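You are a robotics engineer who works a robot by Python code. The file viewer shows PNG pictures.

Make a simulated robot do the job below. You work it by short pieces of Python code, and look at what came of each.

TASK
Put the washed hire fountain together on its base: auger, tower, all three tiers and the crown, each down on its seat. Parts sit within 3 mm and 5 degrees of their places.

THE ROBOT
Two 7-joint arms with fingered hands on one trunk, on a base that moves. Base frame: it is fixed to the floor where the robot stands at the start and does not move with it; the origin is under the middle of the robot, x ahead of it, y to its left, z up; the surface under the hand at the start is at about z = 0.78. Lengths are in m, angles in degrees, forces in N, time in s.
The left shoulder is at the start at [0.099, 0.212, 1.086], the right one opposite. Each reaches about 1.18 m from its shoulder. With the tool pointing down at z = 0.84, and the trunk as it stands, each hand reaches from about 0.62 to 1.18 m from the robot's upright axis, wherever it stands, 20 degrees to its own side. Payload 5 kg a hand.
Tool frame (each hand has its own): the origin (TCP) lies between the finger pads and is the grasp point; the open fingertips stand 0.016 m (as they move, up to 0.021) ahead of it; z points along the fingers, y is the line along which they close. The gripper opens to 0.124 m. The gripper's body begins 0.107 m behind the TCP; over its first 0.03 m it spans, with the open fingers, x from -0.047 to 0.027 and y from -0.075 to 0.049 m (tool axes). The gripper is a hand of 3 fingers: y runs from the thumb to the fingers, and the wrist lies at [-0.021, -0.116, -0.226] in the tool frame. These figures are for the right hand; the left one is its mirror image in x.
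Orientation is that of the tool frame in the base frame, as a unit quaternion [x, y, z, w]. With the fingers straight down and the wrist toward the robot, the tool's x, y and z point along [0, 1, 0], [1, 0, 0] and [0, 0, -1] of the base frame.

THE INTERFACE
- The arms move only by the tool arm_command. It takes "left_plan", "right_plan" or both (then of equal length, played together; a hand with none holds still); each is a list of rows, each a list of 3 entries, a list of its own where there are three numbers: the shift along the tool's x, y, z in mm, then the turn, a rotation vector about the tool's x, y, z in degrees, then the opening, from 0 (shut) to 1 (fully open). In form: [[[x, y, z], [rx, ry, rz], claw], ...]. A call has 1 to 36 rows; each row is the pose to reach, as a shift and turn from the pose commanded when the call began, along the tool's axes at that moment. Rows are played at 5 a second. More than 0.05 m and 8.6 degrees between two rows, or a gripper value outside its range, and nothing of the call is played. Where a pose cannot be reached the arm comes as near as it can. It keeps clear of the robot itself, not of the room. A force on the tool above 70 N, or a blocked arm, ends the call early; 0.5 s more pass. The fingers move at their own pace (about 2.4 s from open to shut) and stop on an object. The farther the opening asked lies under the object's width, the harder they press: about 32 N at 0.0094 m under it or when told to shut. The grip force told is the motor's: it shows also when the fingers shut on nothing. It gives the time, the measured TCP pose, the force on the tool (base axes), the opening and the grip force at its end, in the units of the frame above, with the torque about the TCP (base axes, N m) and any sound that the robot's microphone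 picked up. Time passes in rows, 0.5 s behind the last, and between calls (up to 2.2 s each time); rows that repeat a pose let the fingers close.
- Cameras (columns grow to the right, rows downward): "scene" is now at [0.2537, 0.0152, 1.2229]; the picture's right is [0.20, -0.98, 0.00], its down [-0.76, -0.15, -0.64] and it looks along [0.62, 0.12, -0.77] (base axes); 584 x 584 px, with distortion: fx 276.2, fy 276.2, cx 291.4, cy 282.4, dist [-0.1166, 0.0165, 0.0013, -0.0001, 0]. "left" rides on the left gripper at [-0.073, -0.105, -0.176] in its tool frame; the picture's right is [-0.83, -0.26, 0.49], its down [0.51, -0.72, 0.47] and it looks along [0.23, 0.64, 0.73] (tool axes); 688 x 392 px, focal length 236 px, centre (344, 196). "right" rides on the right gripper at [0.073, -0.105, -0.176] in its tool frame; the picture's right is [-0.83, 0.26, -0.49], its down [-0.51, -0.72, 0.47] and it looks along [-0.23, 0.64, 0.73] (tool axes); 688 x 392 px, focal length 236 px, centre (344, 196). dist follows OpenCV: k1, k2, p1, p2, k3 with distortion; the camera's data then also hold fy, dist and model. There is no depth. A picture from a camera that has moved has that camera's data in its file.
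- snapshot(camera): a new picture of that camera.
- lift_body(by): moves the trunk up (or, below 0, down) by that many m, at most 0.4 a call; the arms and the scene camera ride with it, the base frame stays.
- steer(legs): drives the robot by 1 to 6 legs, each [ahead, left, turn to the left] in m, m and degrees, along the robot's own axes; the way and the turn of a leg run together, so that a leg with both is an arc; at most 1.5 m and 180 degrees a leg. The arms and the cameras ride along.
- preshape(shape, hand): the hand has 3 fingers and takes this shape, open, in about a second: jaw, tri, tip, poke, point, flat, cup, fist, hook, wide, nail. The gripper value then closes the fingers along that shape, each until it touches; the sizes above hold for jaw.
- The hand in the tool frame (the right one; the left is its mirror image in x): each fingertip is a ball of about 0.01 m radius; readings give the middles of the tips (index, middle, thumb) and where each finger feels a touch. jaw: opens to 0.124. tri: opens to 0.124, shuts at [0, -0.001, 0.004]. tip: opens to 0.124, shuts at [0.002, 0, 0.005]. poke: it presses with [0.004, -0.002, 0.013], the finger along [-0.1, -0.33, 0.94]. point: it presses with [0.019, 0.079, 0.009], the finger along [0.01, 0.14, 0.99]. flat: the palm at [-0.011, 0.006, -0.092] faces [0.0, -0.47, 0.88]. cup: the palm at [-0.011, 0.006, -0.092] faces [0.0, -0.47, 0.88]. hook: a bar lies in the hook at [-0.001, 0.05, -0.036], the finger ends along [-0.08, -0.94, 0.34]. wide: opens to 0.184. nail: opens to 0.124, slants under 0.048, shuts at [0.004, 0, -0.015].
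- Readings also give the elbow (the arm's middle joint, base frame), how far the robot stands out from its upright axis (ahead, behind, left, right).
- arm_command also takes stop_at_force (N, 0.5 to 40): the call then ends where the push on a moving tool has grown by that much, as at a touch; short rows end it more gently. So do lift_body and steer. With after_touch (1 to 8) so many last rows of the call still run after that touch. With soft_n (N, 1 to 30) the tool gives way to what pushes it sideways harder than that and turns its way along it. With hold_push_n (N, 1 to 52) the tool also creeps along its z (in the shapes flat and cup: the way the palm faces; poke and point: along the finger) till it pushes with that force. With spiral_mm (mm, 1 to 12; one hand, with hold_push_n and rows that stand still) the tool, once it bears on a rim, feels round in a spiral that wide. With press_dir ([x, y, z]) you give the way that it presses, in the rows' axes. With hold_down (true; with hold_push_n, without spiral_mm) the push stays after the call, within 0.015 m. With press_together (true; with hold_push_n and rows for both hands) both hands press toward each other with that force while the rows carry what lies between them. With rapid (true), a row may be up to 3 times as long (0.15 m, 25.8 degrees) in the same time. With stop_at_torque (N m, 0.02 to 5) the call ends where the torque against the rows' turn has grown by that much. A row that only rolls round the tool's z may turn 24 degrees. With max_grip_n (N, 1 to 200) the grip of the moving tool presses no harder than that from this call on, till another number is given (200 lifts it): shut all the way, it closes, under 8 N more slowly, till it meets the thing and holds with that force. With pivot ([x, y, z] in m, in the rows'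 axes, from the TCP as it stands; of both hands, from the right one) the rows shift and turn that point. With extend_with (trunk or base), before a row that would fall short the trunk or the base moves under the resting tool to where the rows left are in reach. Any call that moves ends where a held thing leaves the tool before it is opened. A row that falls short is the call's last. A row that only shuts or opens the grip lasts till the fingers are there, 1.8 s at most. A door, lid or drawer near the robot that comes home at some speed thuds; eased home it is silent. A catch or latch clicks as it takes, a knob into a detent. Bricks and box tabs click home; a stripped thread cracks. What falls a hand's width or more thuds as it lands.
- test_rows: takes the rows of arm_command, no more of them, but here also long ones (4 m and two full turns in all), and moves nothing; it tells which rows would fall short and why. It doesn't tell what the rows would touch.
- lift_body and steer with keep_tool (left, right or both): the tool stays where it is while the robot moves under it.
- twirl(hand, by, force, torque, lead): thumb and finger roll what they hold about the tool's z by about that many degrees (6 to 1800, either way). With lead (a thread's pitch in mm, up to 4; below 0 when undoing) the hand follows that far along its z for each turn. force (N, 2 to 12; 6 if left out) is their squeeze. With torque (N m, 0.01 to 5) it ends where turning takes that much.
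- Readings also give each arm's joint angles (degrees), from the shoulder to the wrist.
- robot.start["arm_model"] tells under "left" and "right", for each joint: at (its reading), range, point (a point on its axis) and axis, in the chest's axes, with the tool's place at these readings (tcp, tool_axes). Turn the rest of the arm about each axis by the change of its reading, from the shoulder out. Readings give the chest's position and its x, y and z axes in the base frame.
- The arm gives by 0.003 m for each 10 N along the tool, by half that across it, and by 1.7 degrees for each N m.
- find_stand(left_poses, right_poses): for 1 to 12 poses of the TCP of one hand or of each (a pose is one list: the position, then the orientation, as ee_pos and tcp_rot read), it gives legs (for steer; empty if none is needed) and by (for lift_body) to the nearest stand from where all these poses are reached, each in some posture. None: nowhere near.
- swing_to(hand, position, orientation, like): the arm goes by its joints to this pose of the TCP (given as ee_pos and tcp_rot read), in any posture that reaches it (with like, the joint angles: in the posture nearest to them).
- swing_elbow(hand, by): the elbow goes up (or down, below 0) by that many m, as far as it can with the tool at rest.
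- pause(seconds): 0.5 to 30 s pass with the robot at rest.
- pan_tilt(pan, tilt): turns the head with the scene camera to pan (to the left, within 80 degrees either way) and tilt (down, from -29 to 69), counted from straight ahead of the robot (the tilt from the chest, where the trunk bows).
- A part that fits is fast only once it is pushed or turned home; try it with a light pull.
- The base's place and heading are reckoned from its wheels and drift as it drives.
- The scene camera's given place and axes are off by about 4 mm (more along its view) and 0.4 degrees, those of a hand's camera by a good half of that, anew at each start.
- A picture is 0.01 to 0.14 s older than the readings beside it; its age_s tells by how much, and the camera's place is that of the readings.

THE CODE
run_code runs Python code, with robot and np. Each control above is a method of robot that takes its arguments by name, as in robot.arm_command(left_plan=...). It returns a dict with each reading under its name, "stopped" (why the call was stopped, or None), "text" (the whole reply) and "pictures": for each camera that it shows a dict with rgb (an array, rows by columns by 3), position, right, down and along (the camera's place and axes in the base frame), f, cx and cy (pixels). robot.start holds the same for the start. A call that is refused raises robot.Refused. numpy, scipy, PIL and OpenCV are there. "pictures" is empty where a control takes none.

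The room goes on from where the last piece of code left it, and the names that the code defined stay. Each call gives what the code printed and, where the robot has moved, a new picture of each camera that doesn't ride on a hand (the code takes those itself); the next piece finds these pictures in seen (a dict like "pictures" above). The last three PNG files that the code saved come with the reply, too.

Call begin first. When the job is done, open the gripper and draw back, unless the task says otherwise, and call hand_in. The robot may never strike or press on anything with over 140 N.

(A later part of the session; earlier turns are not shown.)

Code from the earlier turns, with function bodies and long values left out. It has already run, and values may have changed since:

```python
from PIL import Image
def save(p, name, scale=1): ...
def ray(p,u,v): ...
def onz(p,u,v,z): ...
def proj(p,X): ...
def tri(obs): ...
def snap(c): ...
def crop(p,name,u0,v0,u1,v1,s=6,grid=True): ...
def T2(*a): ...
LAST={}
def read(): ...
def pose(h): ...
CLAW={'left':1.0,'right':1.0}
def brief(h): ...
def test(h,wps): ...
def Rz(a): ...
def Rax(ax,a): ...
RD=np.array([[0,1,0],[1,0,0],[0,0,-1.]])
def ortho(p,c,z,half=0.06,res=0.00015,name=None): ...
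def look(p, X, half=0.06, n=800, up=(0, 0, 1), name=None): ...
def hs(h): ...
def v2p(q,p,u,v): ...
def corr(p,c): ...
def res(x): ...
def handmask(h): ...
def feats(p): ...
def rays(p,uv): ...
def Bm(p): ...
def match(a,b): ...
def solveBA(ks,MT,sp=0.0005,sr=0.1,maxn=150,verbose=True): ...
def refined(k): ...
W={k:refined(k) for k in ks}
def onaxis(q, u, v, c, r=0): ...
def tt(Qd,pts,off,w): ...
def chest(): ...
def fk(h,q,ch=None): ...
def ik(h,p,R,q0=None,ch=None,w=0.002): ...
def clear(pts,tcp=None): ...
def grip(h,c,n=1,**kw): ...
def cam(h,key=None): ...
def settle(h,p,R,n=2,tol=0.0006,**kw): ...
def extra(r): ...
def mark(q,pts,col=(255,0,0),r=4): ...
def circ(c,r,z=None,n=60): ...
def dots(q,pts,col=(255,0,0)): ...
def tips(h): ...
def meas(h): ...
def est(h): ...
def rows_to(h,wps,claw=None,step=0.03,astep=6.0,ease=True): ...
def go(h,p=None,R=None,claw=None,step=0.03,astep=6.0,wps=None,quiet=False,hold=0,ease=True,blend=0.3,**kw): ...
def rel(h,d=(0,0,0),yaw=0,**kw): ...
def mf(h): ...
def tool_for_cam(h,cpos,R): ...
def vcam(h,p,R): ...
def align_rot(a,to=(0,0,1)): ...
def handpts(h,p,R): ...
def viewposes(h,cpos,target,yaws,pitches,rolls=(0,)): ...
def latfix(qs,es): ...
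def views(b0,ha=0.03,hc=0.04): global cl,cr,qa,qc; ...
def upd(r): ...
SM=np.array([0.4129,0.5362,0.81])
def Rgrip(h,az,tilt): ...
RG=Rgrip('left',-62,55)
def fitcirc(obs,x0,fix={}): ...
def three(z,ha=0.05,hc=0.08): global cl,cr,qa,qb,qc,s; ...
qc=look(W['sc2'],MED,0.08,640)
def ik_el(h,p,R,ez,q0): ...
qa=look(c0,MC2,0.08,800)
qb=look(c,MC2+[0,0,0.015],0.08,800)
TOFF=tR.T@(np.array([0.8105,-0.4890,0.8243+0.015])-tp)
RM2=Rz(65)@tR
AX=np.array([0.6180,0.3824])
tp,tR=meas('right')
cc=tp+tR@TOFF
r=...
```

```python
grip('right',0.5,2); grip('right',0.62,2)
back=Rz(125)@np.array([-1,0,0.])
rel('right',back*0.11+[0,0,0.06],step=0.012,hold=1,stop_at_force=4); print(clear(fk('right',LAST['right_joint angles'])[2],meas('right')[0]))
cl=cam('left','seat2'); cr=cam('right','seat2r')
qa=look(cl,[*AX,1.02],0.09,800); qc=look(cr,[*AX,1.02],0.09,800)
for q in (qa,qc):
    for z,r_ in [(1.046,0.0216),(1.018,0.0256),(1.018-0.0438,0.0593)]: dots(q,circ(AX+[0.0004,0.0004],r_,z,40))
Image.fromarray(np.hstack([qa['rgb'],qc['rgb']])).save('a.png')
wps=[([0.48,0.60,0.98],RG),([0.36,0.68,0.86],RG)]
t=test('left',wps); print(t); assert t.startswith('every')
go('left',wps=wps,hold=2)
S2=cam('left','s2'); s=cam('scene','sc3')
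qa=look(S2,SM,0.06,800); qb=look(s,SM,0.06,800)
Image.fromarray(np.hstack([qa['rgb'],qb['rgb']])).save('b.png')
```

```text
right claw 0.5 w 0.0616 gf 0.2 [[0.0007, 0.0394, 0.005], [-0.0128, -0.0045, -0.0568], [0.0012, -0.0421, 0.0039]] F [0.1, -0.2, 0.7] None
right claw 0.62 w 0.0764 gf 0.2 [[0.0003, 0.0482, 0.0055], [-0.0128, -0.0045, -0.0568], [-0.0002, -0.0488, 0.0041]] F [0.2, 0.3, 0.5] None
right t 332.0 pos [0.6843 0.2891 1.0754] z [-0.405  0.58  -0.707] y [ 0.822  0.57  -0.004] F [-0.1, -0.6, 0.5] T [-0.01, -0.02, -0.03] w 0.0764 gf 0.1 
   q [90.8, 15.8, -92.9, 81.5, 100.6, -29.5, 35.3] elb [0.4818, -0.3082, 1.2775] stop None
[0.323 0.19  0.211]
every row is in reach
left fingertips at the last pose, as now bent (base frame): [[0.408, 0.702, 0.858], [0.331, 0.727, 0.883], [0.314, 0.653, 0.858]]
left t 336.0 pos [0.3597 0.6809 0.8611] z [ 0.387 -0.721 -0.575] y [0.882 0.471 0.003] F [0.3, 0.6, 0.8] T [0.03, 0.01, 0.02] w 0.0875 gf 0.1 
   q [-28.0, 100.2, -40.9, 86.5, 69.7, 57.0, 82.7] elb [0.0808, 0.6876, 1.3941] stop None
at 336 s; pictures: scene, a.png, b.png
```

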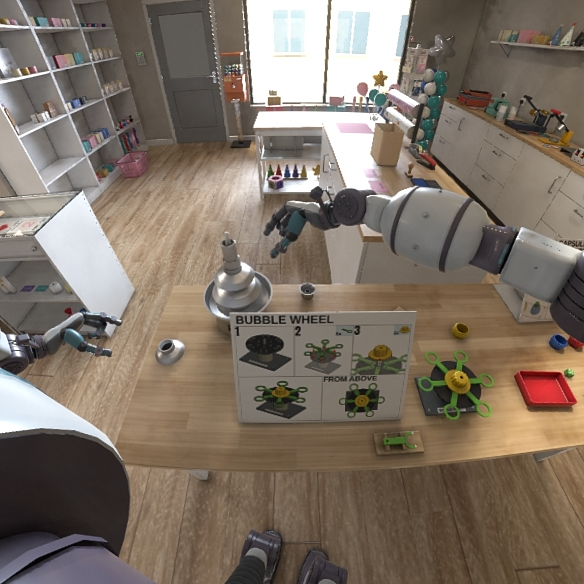

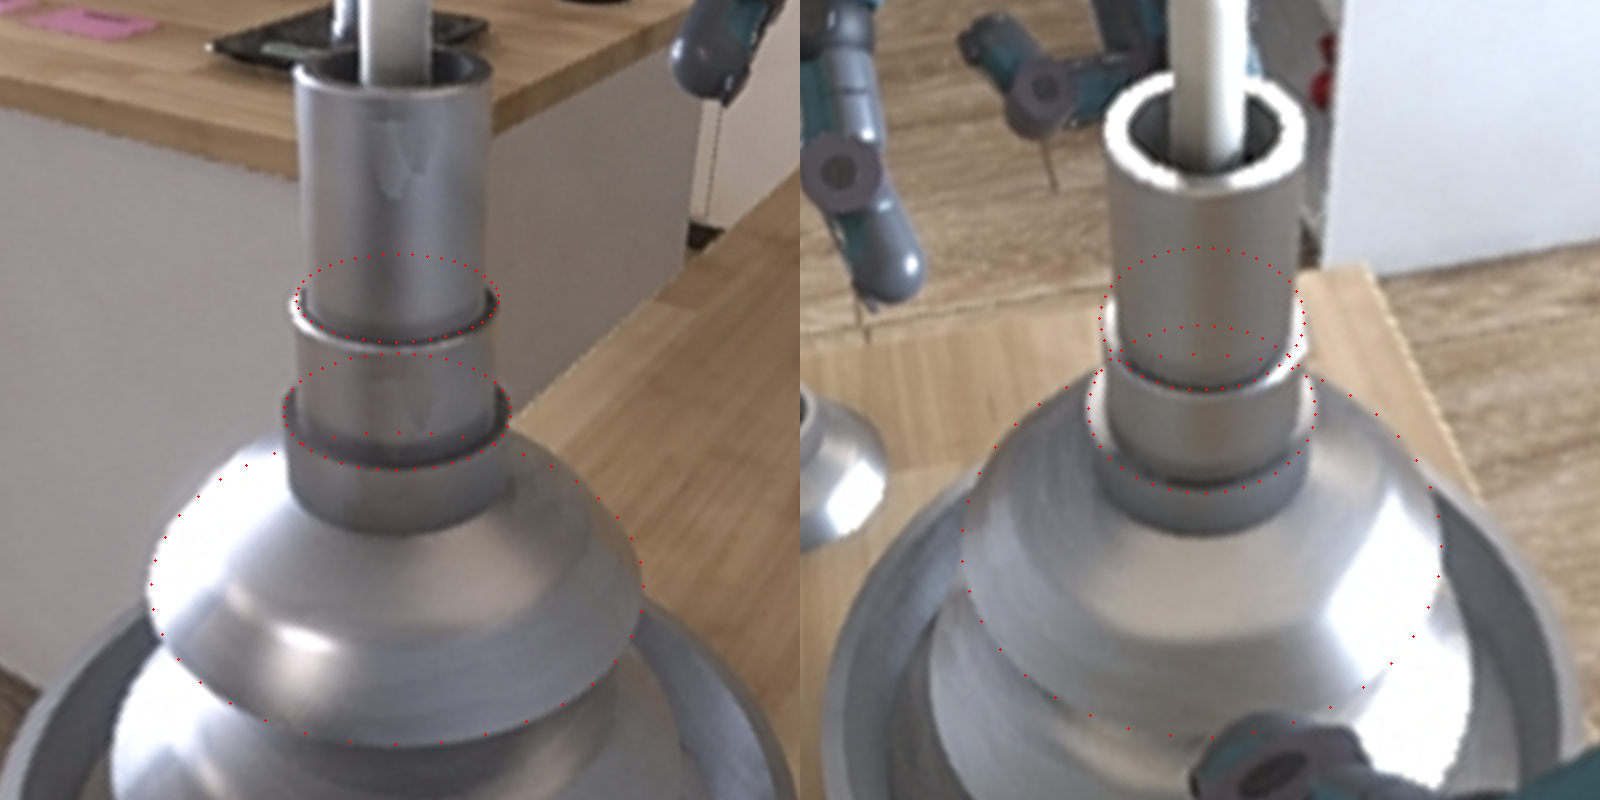

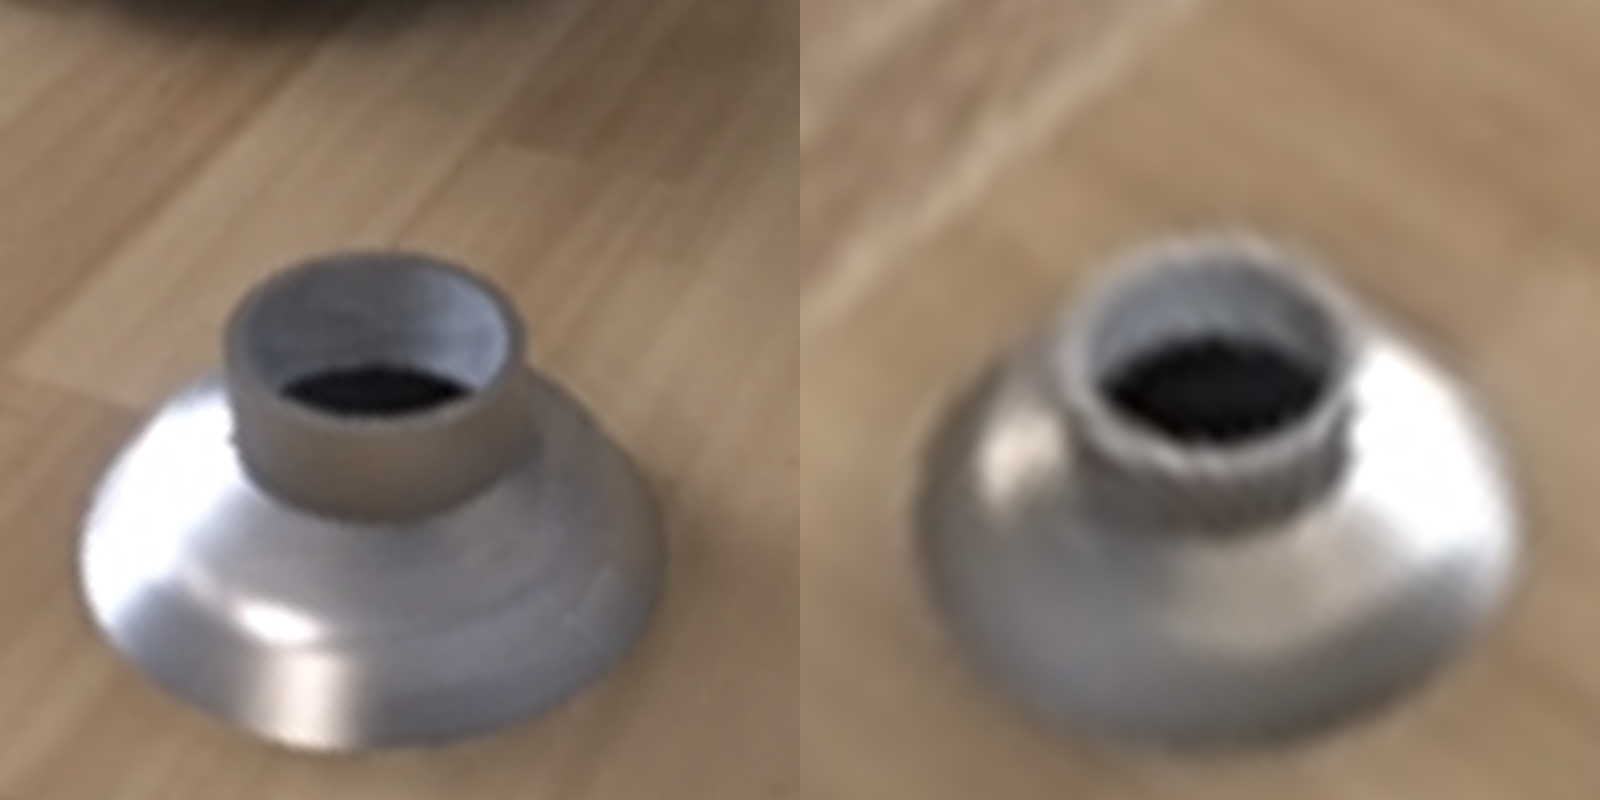

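```python
ti=fitcirc([(qa,[(244,335),(508,335),(376,257),(376,418)]),(qb,[(287,350),(540,350),(414,250),(414,448)])],[0.415,0.538,0.82,0.019])
to=fitcirc([(qa,[(224,337),(528,337),(376,432)]),(qb,[(264,350),(562,350),(414,475)])],ti,dict(z=ti[2]))
sk=fitcirc([(qa,[(79,555),(667,555),(373,756)]),(qb,[(116,530),(722,530),(420,765)])],[*ti[:2],0.78,0.045])
cb=fitcirc([(qa,[(376,524)])],[*ti[:2],0.805,to[3]],dict(r=to[3],x=ti[0],y=ti[1]))
bd=fitcirc([(qa,[(376,364)])],[*ti[:2],0.80,ti[3]],dict(r=ti[3],x=ti[0],y=ti[1]))
ST=ti.copy(); SO=to[3]; SK=sk.copy()
RS=Rgrip('left',-62,50)
SC=np.array([ST[0],ST[1],ST[2]-0.0075]); pg=SC-RS@np.array([0,-0.0005,0.0048])
t=test('left',[(pg+[0,0,0.05],RS),(pg,RS)]); print(t); assert t.startswith('every')
go('left',wps=[([0.38,0.62,0.88],RS),(pg+[0,0,0.033],RS)],claw=0.58,step=0.02,hold=2)
c=cam('left'); s=cam('scene')
qa=look(c,SC+[0,0,0.015],0.07,800); qb=look(s,SC+[0,0,0.015],0.09,800)
for q in (qa,qb): dots(q,circ(SC,SO,ST[2])); mark(q,tips('left'),(0,255,0))
Image.fromarray(np.hstack([qa['rgb'],qb['rgb']])).save('a.png'); print(tips('left'),tips('left')[[0,2]].mean(0),SC)
```

```text
[0.4162 0.5371 0.8205 0.0193] rms mm 0.62
[0.416  0.5371 0.8205 0.0226] rms mm 0.94
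[0.4173 0.5371 0.779  0.0467] rms mm 0.7
[0.4162 0.5371 0.8037 0.0226] rms mm 0.0
[0.4162 0.5371 0.8007 0.0193] rms mm 0.0
every row is in reach
left fingertips at the last pose, as now bent (base frame): [[0.462, 0.562, 0.813], [0.387, 0.585, 0.843], [0.368, 0.513, 0.814]]
left t 339.1 pos [0.4143 0.5409 0.8494] z [ 0.361 -0.676 -0.642] y [0.883 0.469 0.002] F [-0.1, -0.2, -0.4] T [0.0, -0.02, 0.01] w 0.0725 gf 0.2 
   q [-22.8, 100.0, -35.6, 105.1, 85.8, 39.3, 57.9] elb [0.0826, 0.6872, 1.3955] stop None
[[0.4563 0.5592 0.8466]
 [0.387  0.5842 0.875 ]
 [0.3746 0.5165 0.8472]] [0.4155 0.5378 0.8469] [0.4162 0.5371 0.813 ]
at 339 s; pictures: scene, a.png
```

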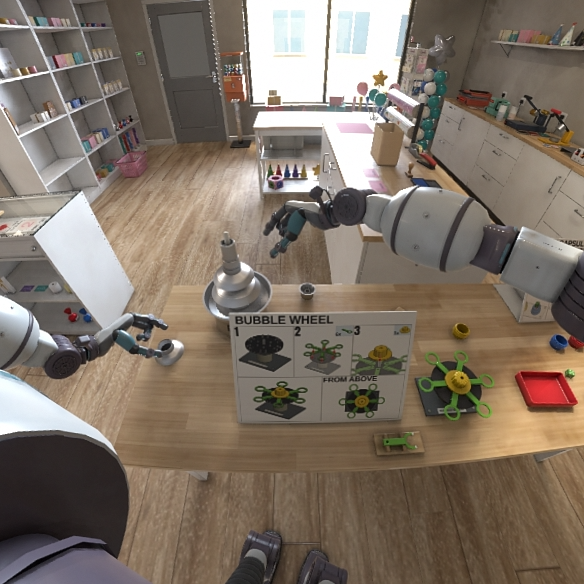

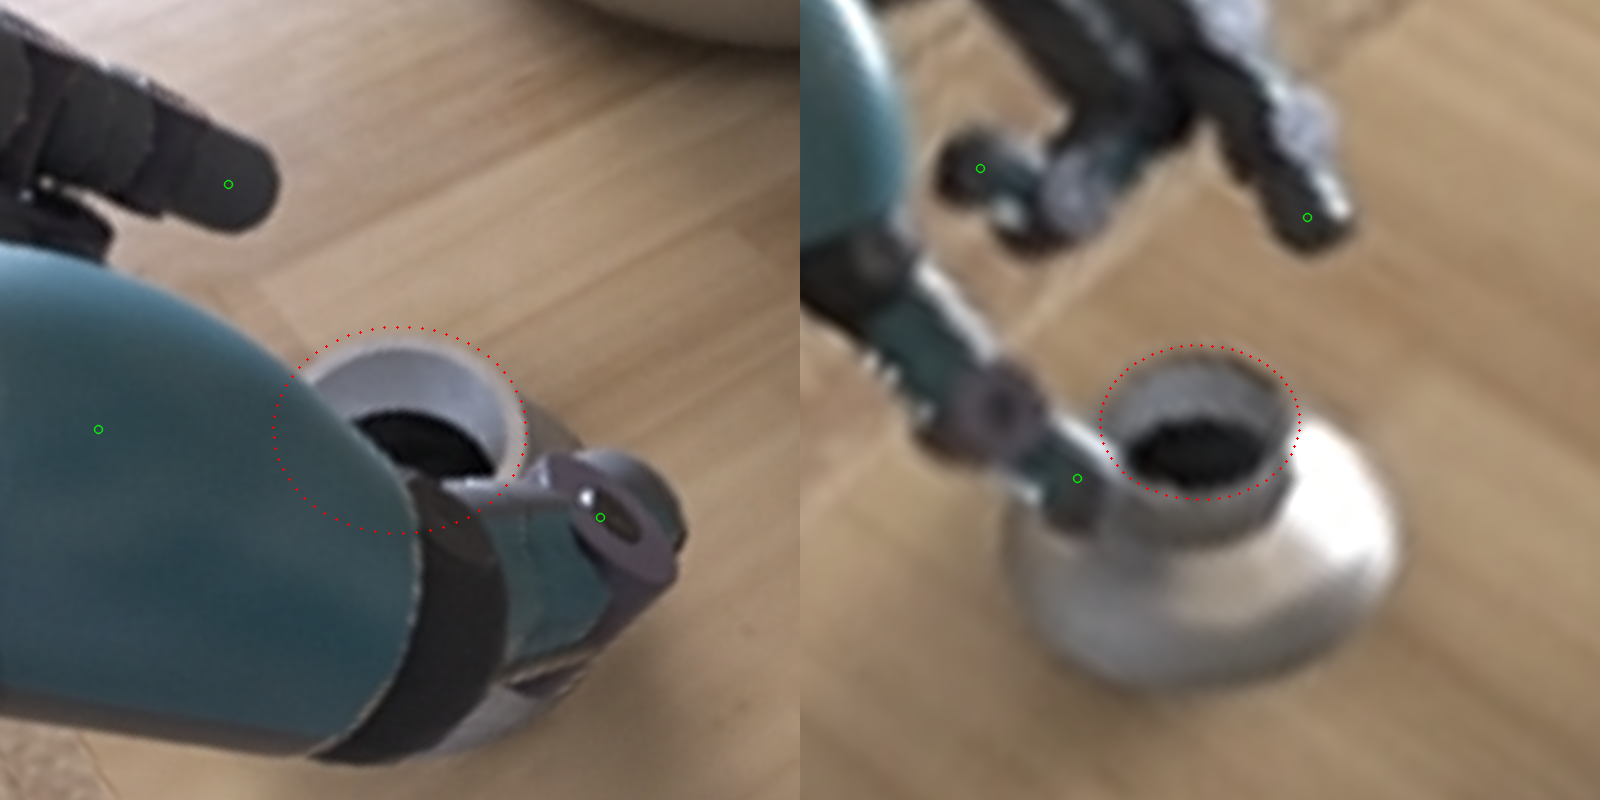

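```python
rel('left',[0.0005,-0.0005,-0.0345],step=0.006,hold=2,stop_at_force=3); print(tips('left'))
grip('left',0.45,2)
grip('left',0.0,8,max_grip_n=8)
tp,tR=meas('left'); print([tp+tR@np.array(x) for x in LAST['left_touch'] if x is not None])
c0=cam('left')
rel('left',[0,0,0.015],step=0.003,hold=4); print(mf('left'))
c=cam('left')
qa=look(c0,SC,0.07,800); qb=look(c,SC+[0,0,0.015],0.07,800)
dots(qa,circ(SC,SO,0.8195)); dots(qb,circ(SC,SO,0.8195+0.015)); dots(qa,circ(SC,0.046,0.7805,100)); dots(qb,circ(SC,0.046,0.7955,100))
Image.fromarray(np.hstack([qa['rgb'],qb['rgb']])).save('a.png')
```

```text
left t 341.4 pos [0.4139 0.5405 0.8147] z [ 0.361 -0.676 -0.642] y [0.883 0.469 0.002] F [1.2, 0.2, 0.2] T [-0.01, -0.01, 0.03] w 0.0725 gf 0.1 
   q [-22.7, 93.2, -32.3, 101.5, 80.5, 34.7, 58.5] elb [0.051, 0.6894, 1.3492] stop None
[[0.4559 0.5588 0.8119]
 [0.3866 0.5838 0.8403]
 [0.3742 0.5161 0.8125]]
left claw 0.45 w 0.0556 gf 0.0 [[0.0002, 0.0374, 0.0051], [0.0134, -0.004, -0.0573], [0.0004, -0.0388, 0.0038]] F [-0.5, -0.9, -0.6] None
   >> left_touch: [[-0.0009, 0.0218, 0.0049], -, [0.0001, -0.0225, 0.0037]]
left claw 0.0 w 0.0374 gf 8.3 [[-0.0013, 0.0271, 0.005], [0.013, -0.0044, -0.0701], [-0.0002, -0.0313, 0.0043]] F [0.5, 0.4, 0.9] None
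[array([0.4352, 0.5469, 0.8125]), array([0.3953, 0.5275, 0.8124])]
left t 347.6 pos [0.4153 0.5407 0.8293] z [ 0.361 -0.676 -0.642] y [0.883 0.469 0.002] F [-0.2, -0.5, -0.3] T [-0.01, -0.02, -0.01] w 0.0373 gf 8.2 
   q [-22.7, 96.0, -33.6, 102.9, 82.8, 36.5, 58.2] elb [0.0629, 0.6896, 1.3679] stop None
   >> left_touch: [[-0.0017, 0.0213, 0.0054], -, [-0.0002, -0.0219, 0.0044]]
[-0.16, -0.02, -0.72]
at 348 s; pictures: scene, a.png
```

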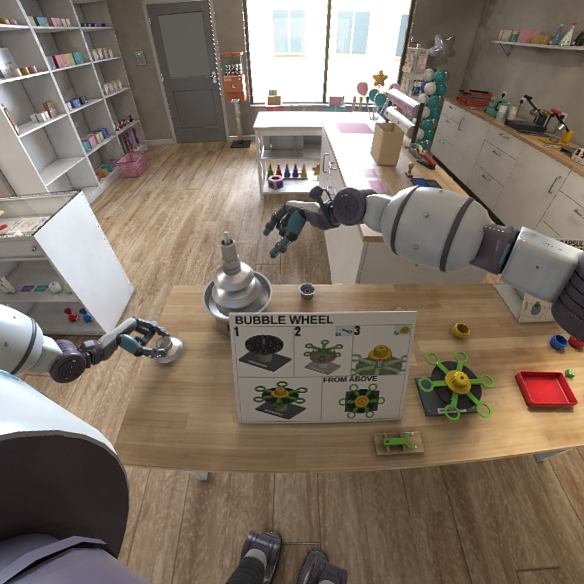

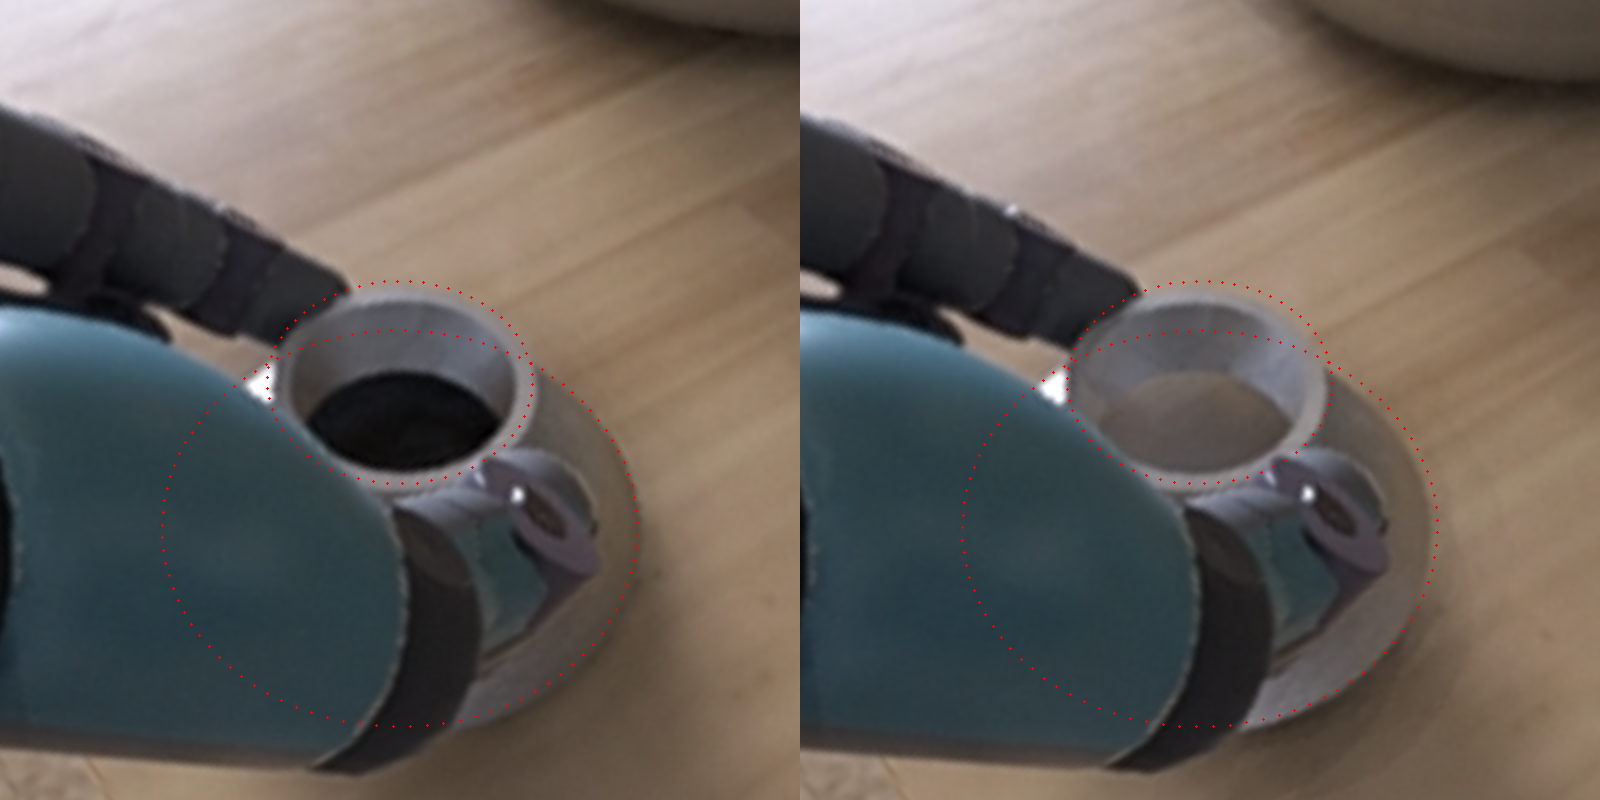

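```python
tp,tR=est('left')
TOFF=tR.T@(np.array([0.4155,0.5372,0.8195+0.015])-tp); print(TOFF)
pov=np.array([*AX,1.19])-tR@TOFF
wps=[([0.42,0.54,1.185],tR),(pov,tR)]
t=test('left',wps+[(pov-[0,0,0.13],tR)]); print(t); assert t.startswith('every')
go('left',wps=wps[:1],step=0.02)
go('left',wps=wps[1:],step=0.02,hold=2)
r=rel('left',[0,0,-0.068],step=0.005,hold=3,stop_at_force=2.5); print(mf('left'))
three(1.10,0.06,0.06); tp,tR=meas('left'); print(tp+tR@TOFF)
```

```text
[-0.0055 -0.0012 -0.001 ]
every row is in reach
left fingertips at the last pose, as now bent (base frame): [[0.645, 0.395, 1.053], [0.585, 0.438, 1.09], [0.592, 0.368, 1.052]]
left t 352.1 pos [0.42   0.541  1.1843] z [ 0.36  -0.675 -0.644] y [0.883 0.47  0.001] F [0.2, 0.4, -0.2] T [0.02, 0.0, 0.01] w 0.0373 gf 8.4 
   q [9.8, 138.8, -59.5, 125.0, 77.9, 41.3, 87.0] elb [0.0453, 0.5498, 1.701] stop None
   >> left_touch: [[-0.001, 0.0211, 0.0051], -, [0.0002, -0.022, 0.0039]]
left t 355.6 pos [0.6186 0.3839 1.1862] z [ 0.36  -0.678 -0.641] y [0.883 0.469 0.001] F [0.4, -0.6, -0.9] T [0.01, -0.01, 0.0] w 0.0373 gf 8.2 
   q [-8.4, 134.4, -18.4, 123.5, 122.8, 22.7, 58.4] elb [0.1587, 0.5645, 1.6595] stop None
   >> left_touch: [[-0.0005, 0.0209, 0.0053], -, [0.0003, -0.022, 0.0036]]
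left t 359.6 pos [0.6176 0.3858 1.1178] z [ 0.36  -0.678 -0.641] y [0.883 0.469 0.001] F [0.0, -0.2, -0.1] T [-0.03, 0.02, -0.03] w 0.0377 gf 8.1 
   q [-18.3, 132.2, -15.9, 121.8, 125.1, 29.0, 53.0] elb [0.2026, 0.5719, 1.6213] stop None
   >> left_touch: [[-0.0016, 0.0214, 0.0051], -, [-0.0007, -0.0227, 0.0039]]
[-0.13, 0.14, -0.61]
[0.6179 0.3828 1.1226]
at 360 s; pictures: scene, a.png
```

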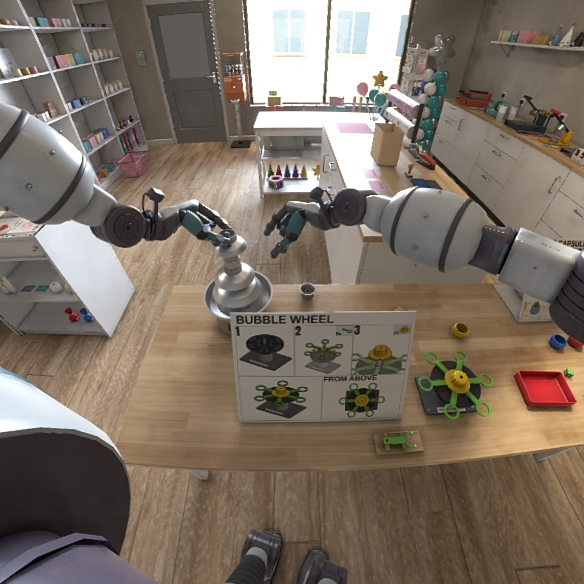

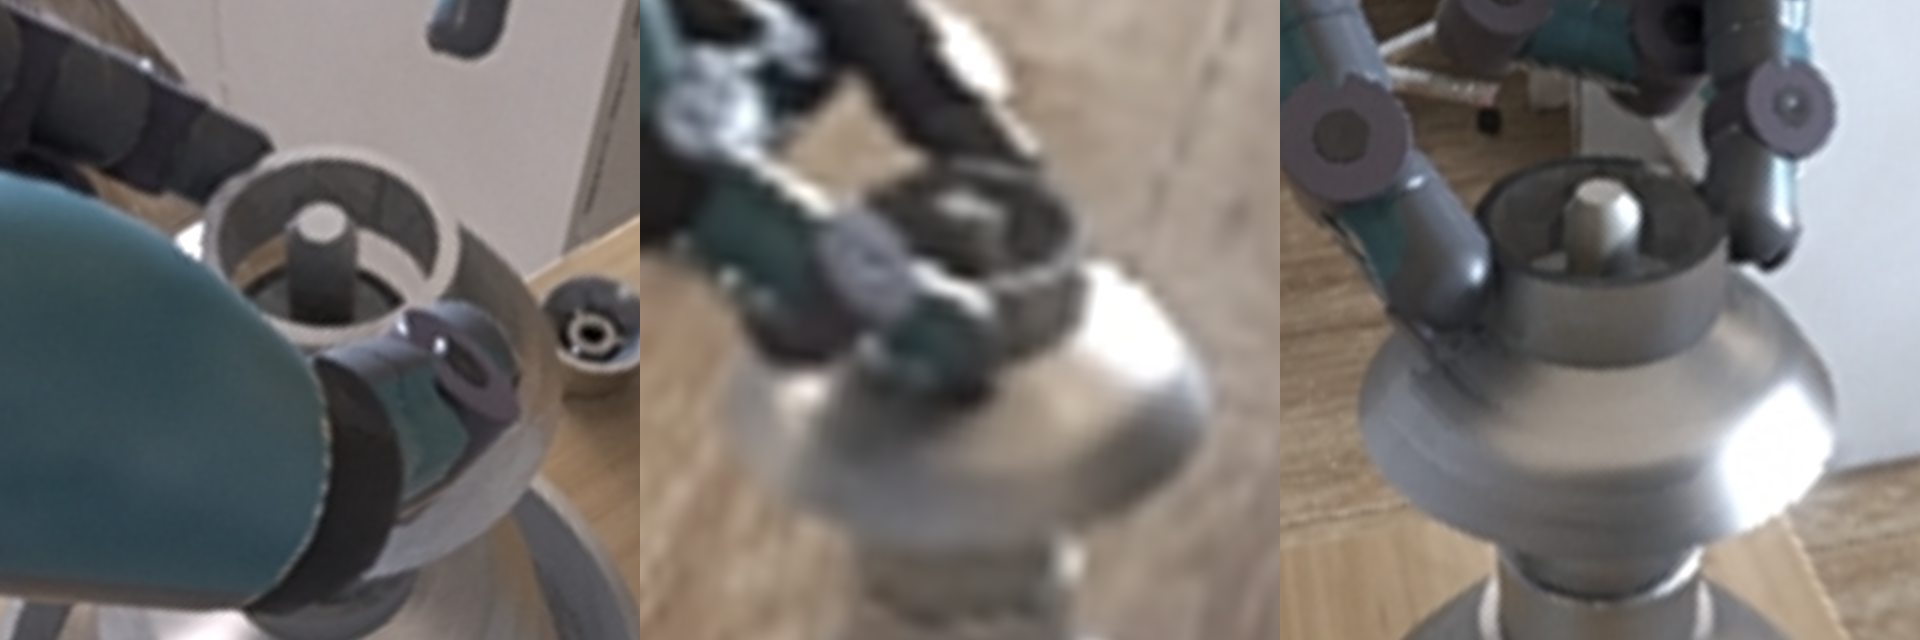

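```python
rel('left',latfix([qa,qc],[-0.0013,0.0])+[0,0,-0.003],hold=2)
r=rel('left',[0,0,-0.025],step=0.0012,ease=False,hold=3,stop_at_force=3); print(mf('left'))
if r['stopped'] is None:
    r=rel('left',[0,0,-0.036],step=0.0012,ease=False,hold=3,stop_at_force=3.5)
read(); print(mf('left'),meas('left')[0]); tp,tR=meas('left'); print(tp+tR@TOFF)
three(1.07,0.06,0.06)
```

```text
left t 360.3 pos [0.6165 0.3849 1.1143] z [ 0.36  -0.678 -0.641] y [0.883 0.469 0.001] F [0.3, 0.0, -1.4] T [0.0, -0.01, -0.03] w 0.0377 gf 8.1 
   q [-18.6, 131.9, -15.8, 121.6, 125.0, 29.2, 52.8] elb [0.202, 0.5752, 1.6194] stop None
   >> left_touch: [[0.0, 0.0209, 0.005], -, [-0.001, -0.0232, 0.0038]]
left t 365.3 pos [0.6186 0.3862 1.0894] z [ 0.36  -0.678 -0.641] y [0.883 0.469 0.001] F [0.7, 0.6, -0.4] T [0.0, 0.01, 0.0] w 0.0387 gf 8.0 
   q [-22.5, 131.2, -14.5, 120.6, 125.2, 31.3, 51.6] elb [0.2197, 0.5786, 1.6025] stop None
   >> left_touch: [[-0.0007, 0.0203, 0.0055], -, [0.0002, -0.023, 0.0031]]
[0.5, -0.15, -0.77]
left t 371.2 pos [0.6163 0.3871 1.06  ] z [ 0.36  -0.678 -0.641] y [0.883 0.469 0.001] F [-0.5, 0.1, 0.6] T [0.02, -0.05, -0.02] w 0.0393 gf 7.8 
   q [-27.4, 130.3, -12.6, 119.3, 125.5, 33.6, 50.1] elb [0.2363, 0.5819, 1.5775] stop stopped in row 27 (left hand): the force on the tool changed by as much as was asked; the commanded pose now lies on the row's line, as far along as the tool got
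   >> left_touch: [[-0.0008, 0.0214, 0.0052], -, [-0.0003, -0.023, 0.0027]]
   >> stopped in row 27 (left hand): the force on the tool changed by as much as was asked; the commanded pose now lies on the row's line, as far along as the tool got
[0.24, -0.2, 0.4] [0.6163 0.3871 1.06  ]
[0.6166 0.3841 1.0648]
at 372 s; pictures: scene, a.png
```

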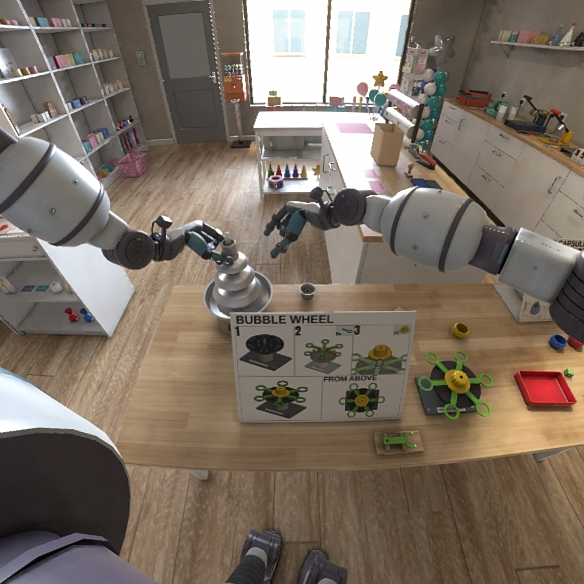

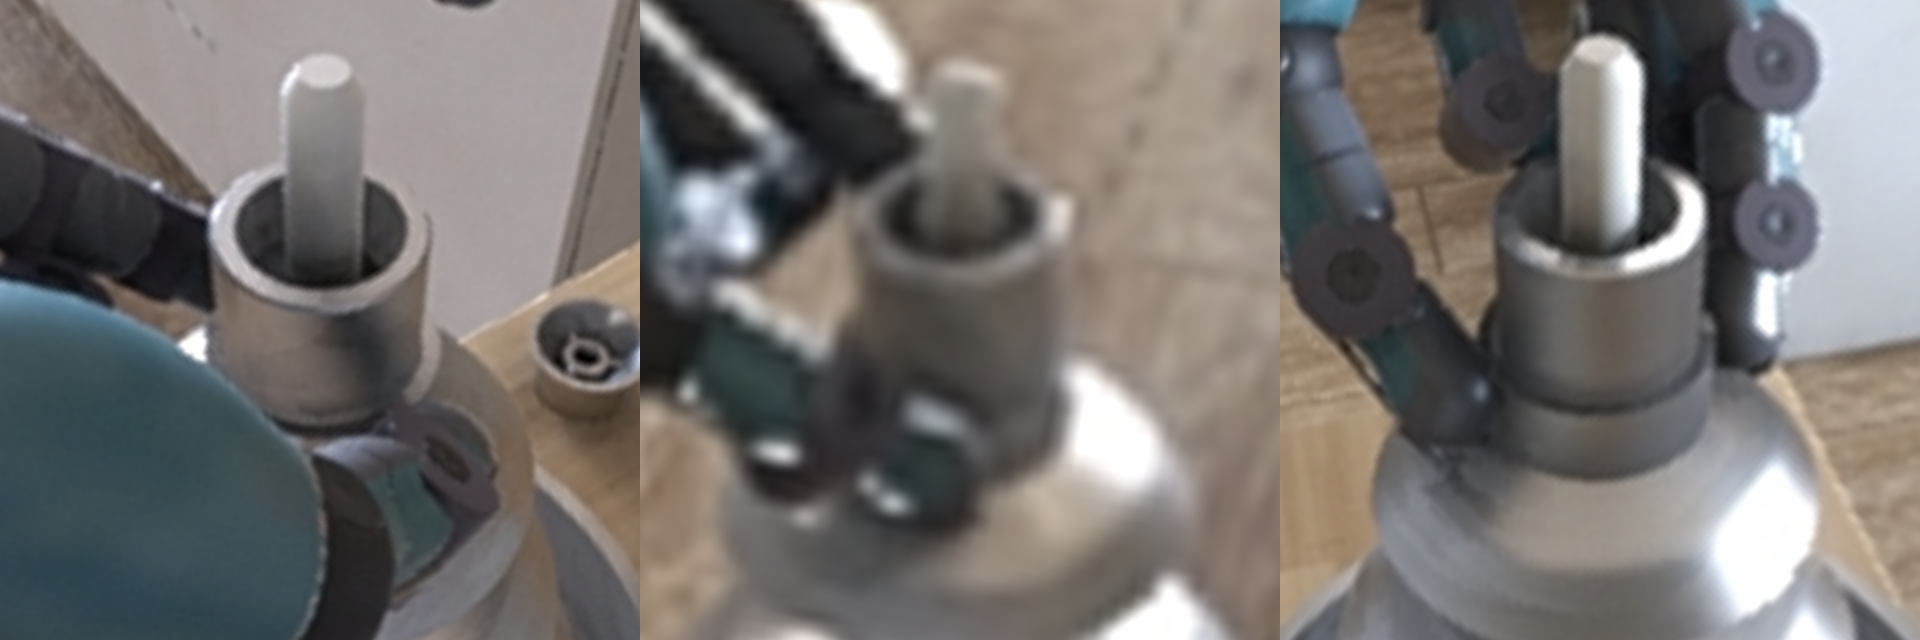

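```python
grip('left',0.45,2); grip('left',0.58,2)
back=Rz(-62)@np.array([-1,0,0.])
rel('left',back*0.13+[0,0,-0.0],step=0.012,hold=1,stop_at_force=4)
CR=np.array([0.789,0.207,0.80])
ks_=['c1','b1','0right','b3','seat2','a2']
QC={k:look(W[k],CR,0.04,600) for k in ks_}
ims=[QC[k]['rgb'] for k in ks_]
Image.fromarray(np.vstack([np.hstack(ims[:3]),np.hstack(ims[3:])])).save('a.png')
for yaw in (0,30,50,70):
  for ez in (1.25,1.32,1.4):
    p=np.array([0.789,0.207,0.805]); q_,e,pts=ik_el('right',p,Rz(yaw)@RD,ez,[90,7,-95,60,70,-33,32]); print(yaw,ez,round(e,1),q_.round(0),pts[3].round(2),clear(pts,p))
```

```text
left claw 0.45 w 0.0557 gf 0.1 [[0.0004, 0.0368, 0.0047], [0.0133, -0.0043, -0.057], [0.0002, -0.0389, 0.0027]] F [0.7, 0.7, -1.0] None
left claw 0.58 w 0.0709 gf 0.0 [[0.0009, 0.0446, 0.0051], [0.0133, -0.0043, -0.057], [0.0003, -0.0471, 0.0032]] F [0.5, 0.5, -0.1] None
left t 380.1 pos [0.5583 0.5012 1.0585] z [ 0.36  -0.678 -0.641] y [0.883 0.469 0.001] F [-0.4, 0.6, 0.3] T [0.02, 0.01, 0.03] w 0.071 gf 0.1 
   q [-13.3, 121.7, -30.2, 114.3, 98.0, 30.1, 67.7] elb [0.1409, 0.6264, 1.568] stop None
0 1.25 0.0 [  89.   -4. -119.   59.   50.  -52.   91.] [ 0.48 -0.15  1.25] [0.229 0.086 0.179]
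0 1.32 0.0 [  98.  -12. -142.   59.   66.  -40.  101.] [ 0.48 -0.09  1.32] [0.283 0.111 0.179]
0 1.4 0.1 [ 100.  -14. -145.   59.   69.  -38.  102.] [ 0.48 -0.08  1.33] [0.291 0.114 0.179]
30 1.25 0.0 [  89.    1. -118.   60.   58.  -32.   57.] [ 0.48 -0.19  1.25] [0.239 0.085 0.185]
30 1.32 0.0 [  98.   -7. -141.   60.   67.  -20.   71.] [ 0.49 -0.13  1.32] [0.285 0.113 0.185]
30 1.4 0.1 [ 100.   -9. -145.   60.   69.  -17.   75.] [ 0.49 -0.12  1.33] [0.294 0.116 0.185]
50 1.25 0.0 [  89.    1. -119.   55.   89.  -23.   12.] [ 0.48 -0.19  1.25] [0.239 0.092 0.205]
50 1.32 0.0 [  99.   -8. -145.   55.  133.   -9.   -6.] [ 0.49 -0.13  1.32] [0.284 0.122 0.205]
50 1.4 0.1 [  99.   -8. -145.   55.  132.   -9.   -6.] [ 0.49 -0.13  1.32] [0.285 0.122 0.205]
70 1.25 0.0 [  89.   -2. -123.   45.  136.  -28.  -47.] [ 0.48 -0.16  1.25] [0.232 0.102 0.236]
70 1.32 0.1 [  94.   -6. -137.   46.  162.  -24.  -59.] [ 0.48 -0.14  1.28] [0.252 0.118 0.236]
70 1.4 0.2 [  94.   -6. -137.   46.  162.  -24.  -59.] [ 0.48 -0.14  1.28] [0.252 0.118 0.236]
at 380 s; pictures: scene, a.png
```

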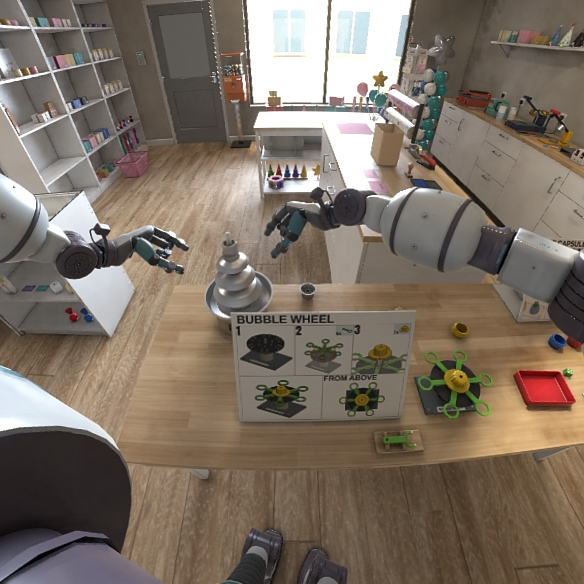

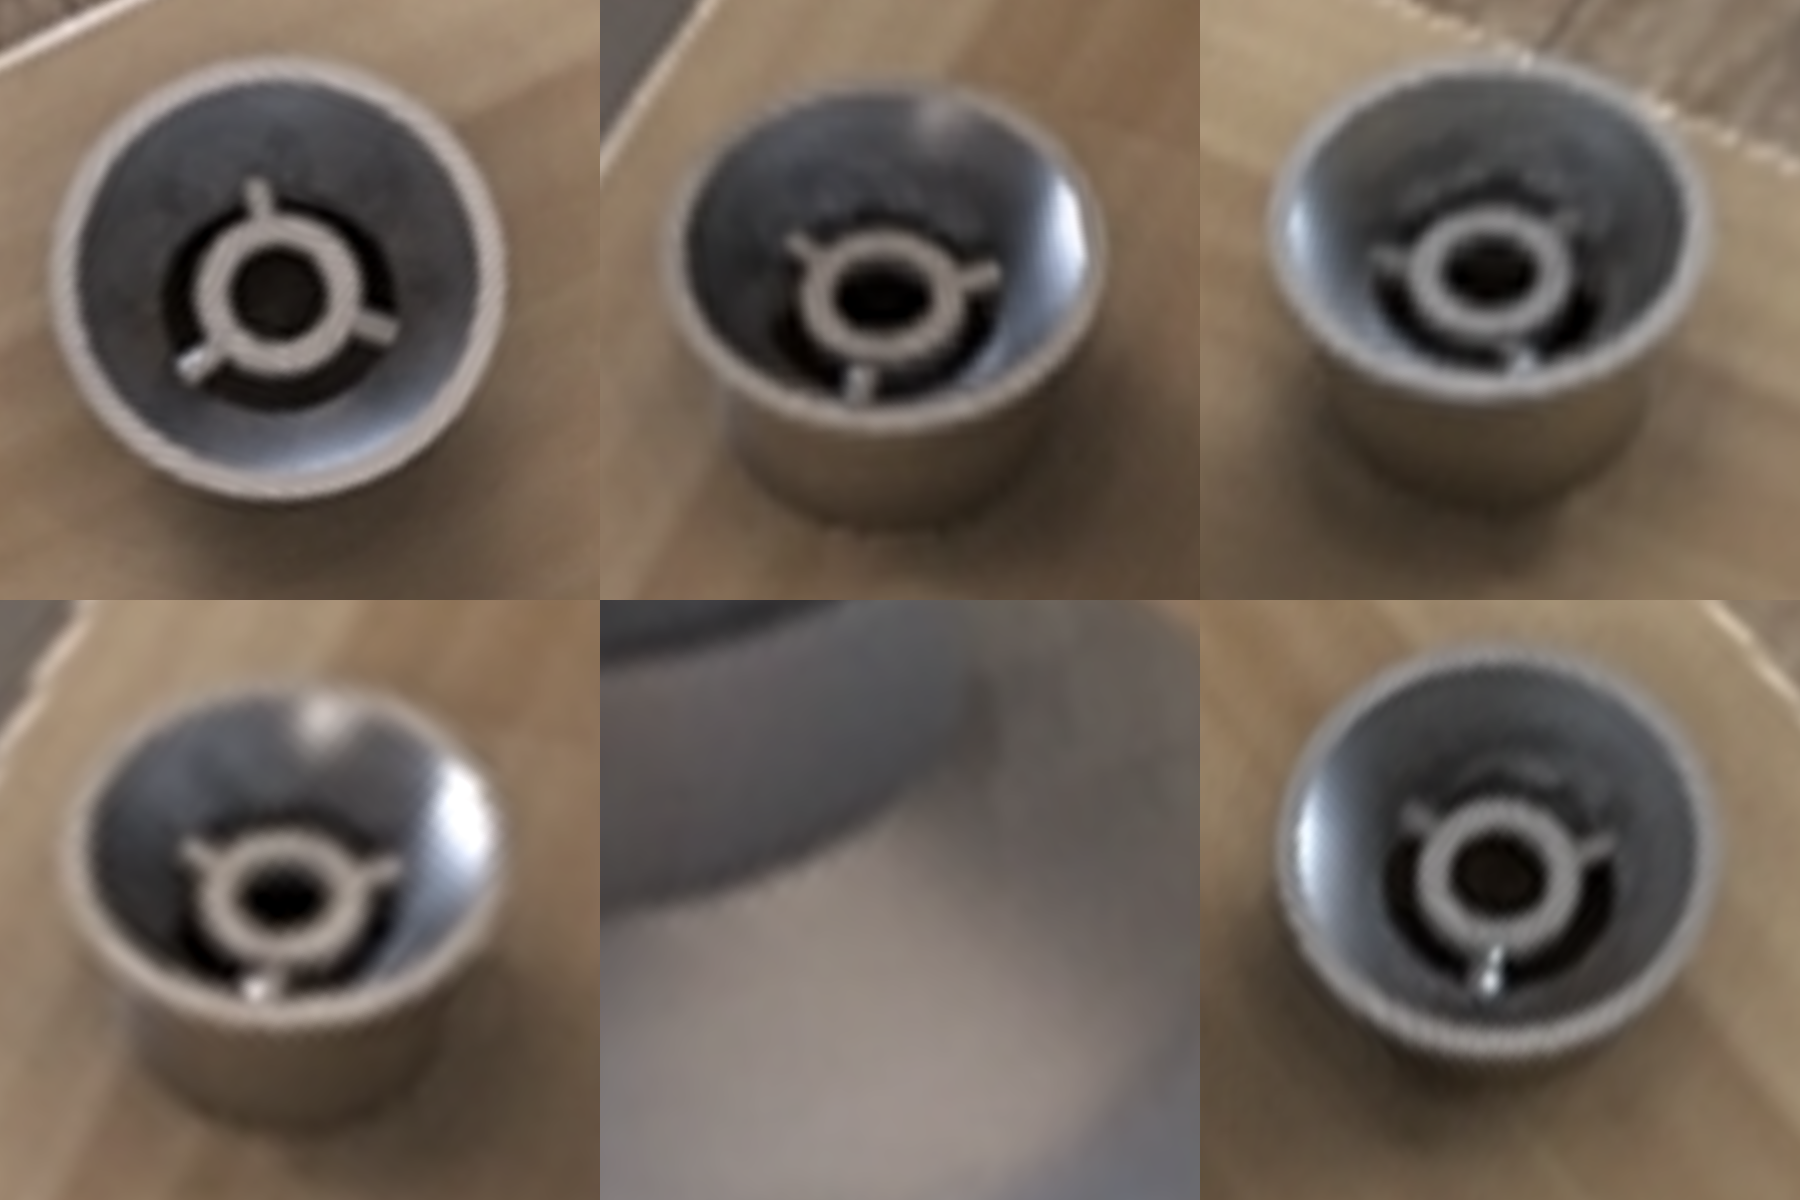

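```python
FP=np.vstack([circ(AX,r_,z,24) for z,r_ in [(1.125,0.006),(1.095,0.019),(1.065,0.023),(1.027,0.046),(0.975,0.06),(0.92,0.074),(0.905,0.106)]])
def fclear(h,pts,p,R):
    S=np.vstack([pts[3]+(pts[5]-pts[3])*np.linspace(0,1,30)[:,None]])
    H=handpts(h,p,R)
    return np.min(np.linalg.norm(S[:,None]-FP[None],axis=2)).round(3),np.min(np.linalg.norm(H[:,None]-FP[None],axis=2)).round(3)
for yaw in (0,20,40,60):
  for ez in (1.3,1.4,1.5):
    p=np.array([0.789,0.207,0.80]); R=Rz(yaw)@RD; q_,e,pts=ik_el('left',p,R,ez,[90,20,-100,80,60,-50,80]); print(yaw,ez,round(e,1),q_.round(0),pts[3].round(2),clear(pts,p),fclear('left',pts,p,R))
cro=fitcirc([(QC['c1'],[(51,277),(508,277),(280,55),(280,502)]),(QC['b1'],[(66,252),(506,252),(286,433)]),(QC['0right'],[(68,227),(514,227),(291,55),(291,402)]),(QC['a2'],[(77,255),(521,255),(300,458)])],[0.789,0.207,0.812,0.029])
hub=fitcirc([(QC['c1'],[(195,295),(363,295),(279,213),(279,378)]),(QC['b1'],[(200,293),(366,293),(283,228),(283,362)]),(QC['0right'],[(208,270),(371,270),(290,202),(290,340)])],[0.789,0.207,0.80,0.011])
hole=fitcirc([(QC['c1'],[(230,294),(327,294),(279,245),(279,343)])],hub,dict(z=hub[2]))
bt=fitcirc([(QC['b1'],[(128,430),(285,532)]),(QC['0right'],[(122,385),(448,395),(287,510)]),(QC['b3'],[(128,420),(443,420),(287,532)])],[*cro[:2],0.78,0.023],dict(x=cro[0],y=cro[1]))
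```

```text
0 1.3 0.0 [  94.   36. -124.   83.   39.  -36.   86.] [0.42 0.47 1.3 ] [0.3   0.153 0.194] (np.float64(0.065), np.float64(0.105))
0 1.4 0.0 [ 105.   27. -145.   83.   37.  -28.  106.] [0.46 0.41 1.37] [0.328 0.166 0.194] (np.float64(0.088), np.float64(0.105))
0 1.5 0.1 [ 105.   27. -145.   83.   37.  -28.  106.] [0.46 0.41 1.37] [0.328 0.166 0.194] (np.float64(0.088), np.float64(0.105))
20 1.3 0.0 [  94.   32. -125.   83.   41.  -51.  104.] [0.43 0.44 1.3 ] [0.286 0.146 0.18 ] (np.float64(0.092), np.float64(0.123))
20 1.4 0.0 [ 105.   23. -145.   83.   46.  -41.  118.] [0.47 0.38 1.37] [0.321 0.157 0.18 ] (np.float64(0.12), np.float64(0.123))
20 1.5 0.1 [ 105.   23. -145.   83.   46.  -41.  118.] [0.47 0.38 1.37] [0.321 0.157 0.18 ] (np.float64(0.12), np.float64(0.123))
40 1.3 0.0 [  95.   27. -126.   80.   49.  -62.  118.] [0.45 0.41 1.3 ] [0.27  0.147 0.18 ] (np.float64(0.116), np.float64(0.132))
40 1.4 0.0 [ 104.   19. -145.   80.   59.  -51.  127.] [0.48 0.35 1.36] [0.312 0.156 0.18 ] (np.float64(0.15), np.float64(0.132))
40 1.5 0.1 [ 104.   19. -145.   80.   59.  -51.  127.] [0.48 0.35 1.36] [0.312 0.156 0.18 ] (np.float64(0.15), np.float64(0.132))
60 1.3 0.0 [  95.   22. -127.   74.   60.  -71.  130.] [0.47 0.36 1.3 ] [0.257 0.155 0.193] (np.float64(0.138), np.float64(0.138))
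60 1.4 0.0 [ 103.   14. -145.   74.   73.  -60.  135.] [0.49 0.31 1.36] [0.301 0.163 0.193] (np.float64(0.176), np.float64(0.138))
60 1.5 0.1 [ 103.   14. -145.   74.   73.  -60.  135.] [0.49 0.31 1.36] [0.302 0.163 0.193] (np.float64(0.176), np.float64(0.138))
[0.7894 0.2094 0.8135 0.0291] rms mm 0.3
[0.7894 0.2097 0.8035 0.0111] rms mm 0.26
[0.7893 0.2098 0.8035 0.0065] rms mm 0.13
[0.7894 0.2094 0.78   0.0222] rms mm 0.44
at 380 s; pictures: none, as the robot has not moved
```

```python
wps=[([0.80,0.05,1.17],Rgrip('right',100,40)),([0.72,-0.42,1.16],Rz(30)@RD)]
t=test('right',wps); print(t); assert t.startswith('every')
go('right',wps=wps[:1]); print(clear(fk('right',LAST['right_joint angles'])[2],meas('right')[0]))
go('right',wps=wps[1:])
RC=Rz(55)@RD
CRC=np.array([0.7894,0.2095,0.797])
wps=[([0.56,0.54,1.22],RS),([0.66,0.46,1.24],Rz(10)@RD),([CRC[0],CRC[1],1.20],RC)]
t=test('left',wps+[(CRC,RC)]); print(t); assert t.startswith('every')
go('left',wps=wps[:2])
upd(robot.preshape(shape='tri',hand='left')); CLAW['left']=1.0
go('left',wps=wps[2:],claw=0.7)
def lc():
    pts=fk('left',LAST['left_joint angles'])[2]; p,R=meas('left'); print('  card',clear(pts,p),'fountain',fclear('left',pts,p,R))
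lc()
```

```text
every row is in reach
right fingertips at the last pose, as now bent (base frame): [[0.761, -0.396, 1.155], [0.722, -0.434, 1.217], [0.677, -0.445, 1.156]]
right t 383.1 pos [0.797  0.0501 1.1716] z [-0.109  0.634 -0.766] y [0.985 0.174 0.003] F [0.3, 0.8, 0.1] T [-0.03, 0.04, -0.01] w 0.0764 gf 0.0 
   q [105.4, 36.0, -99.9, 91.0, 86.8, -30.3, 62.3] elb [0.4241, -0.4649, 1.3853] stop None
[0.513 0.302 0.262]
right t 387.1 pos [ 0.7207 -0.4205  1.159 ] z [ 0.005  0.004 -1.   ] y [0.868 0.496 0.006] F [-0.4, 0.1, 0.5] T [0.01, -0.01, 0.02] w 0.0764 gf 0.2 
   q [111.1, 70.2, -100.1, 95.2, 97.3, -51.8, -6.5] elb [0.2125, -0.6506, 1.3886] stop None
left hand would fall short: row 10, 11, 12, 13, 14, 15, 16, 17, 18, 19, 20, 21, 22, 23, 24, 25, 26 (row 10: joint 2, 7 at its end (1 is at the shoulder); short by 0.014 m and 6.0 degrees; another posture of the arm reaches the last pose; with extend_with the robot looks for a place from which the rows are in reach)
left fingertips at the last pose, as now bent (base frame): [[0.816, 0.246, 0.791], [0.777, 0.214, 0.853], [0.763, 0.171, 0.793]]
Traceback (most recent call last):
  File "code76", line 9, in <module>
    t=test('left',wps+[(CRC,RC)]); print(t); assert t.startswith('every')
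                                                    ~~~~~~~~~~~~^^^^^^^^^
AssertionError
at 387 s; pictures: scene
```

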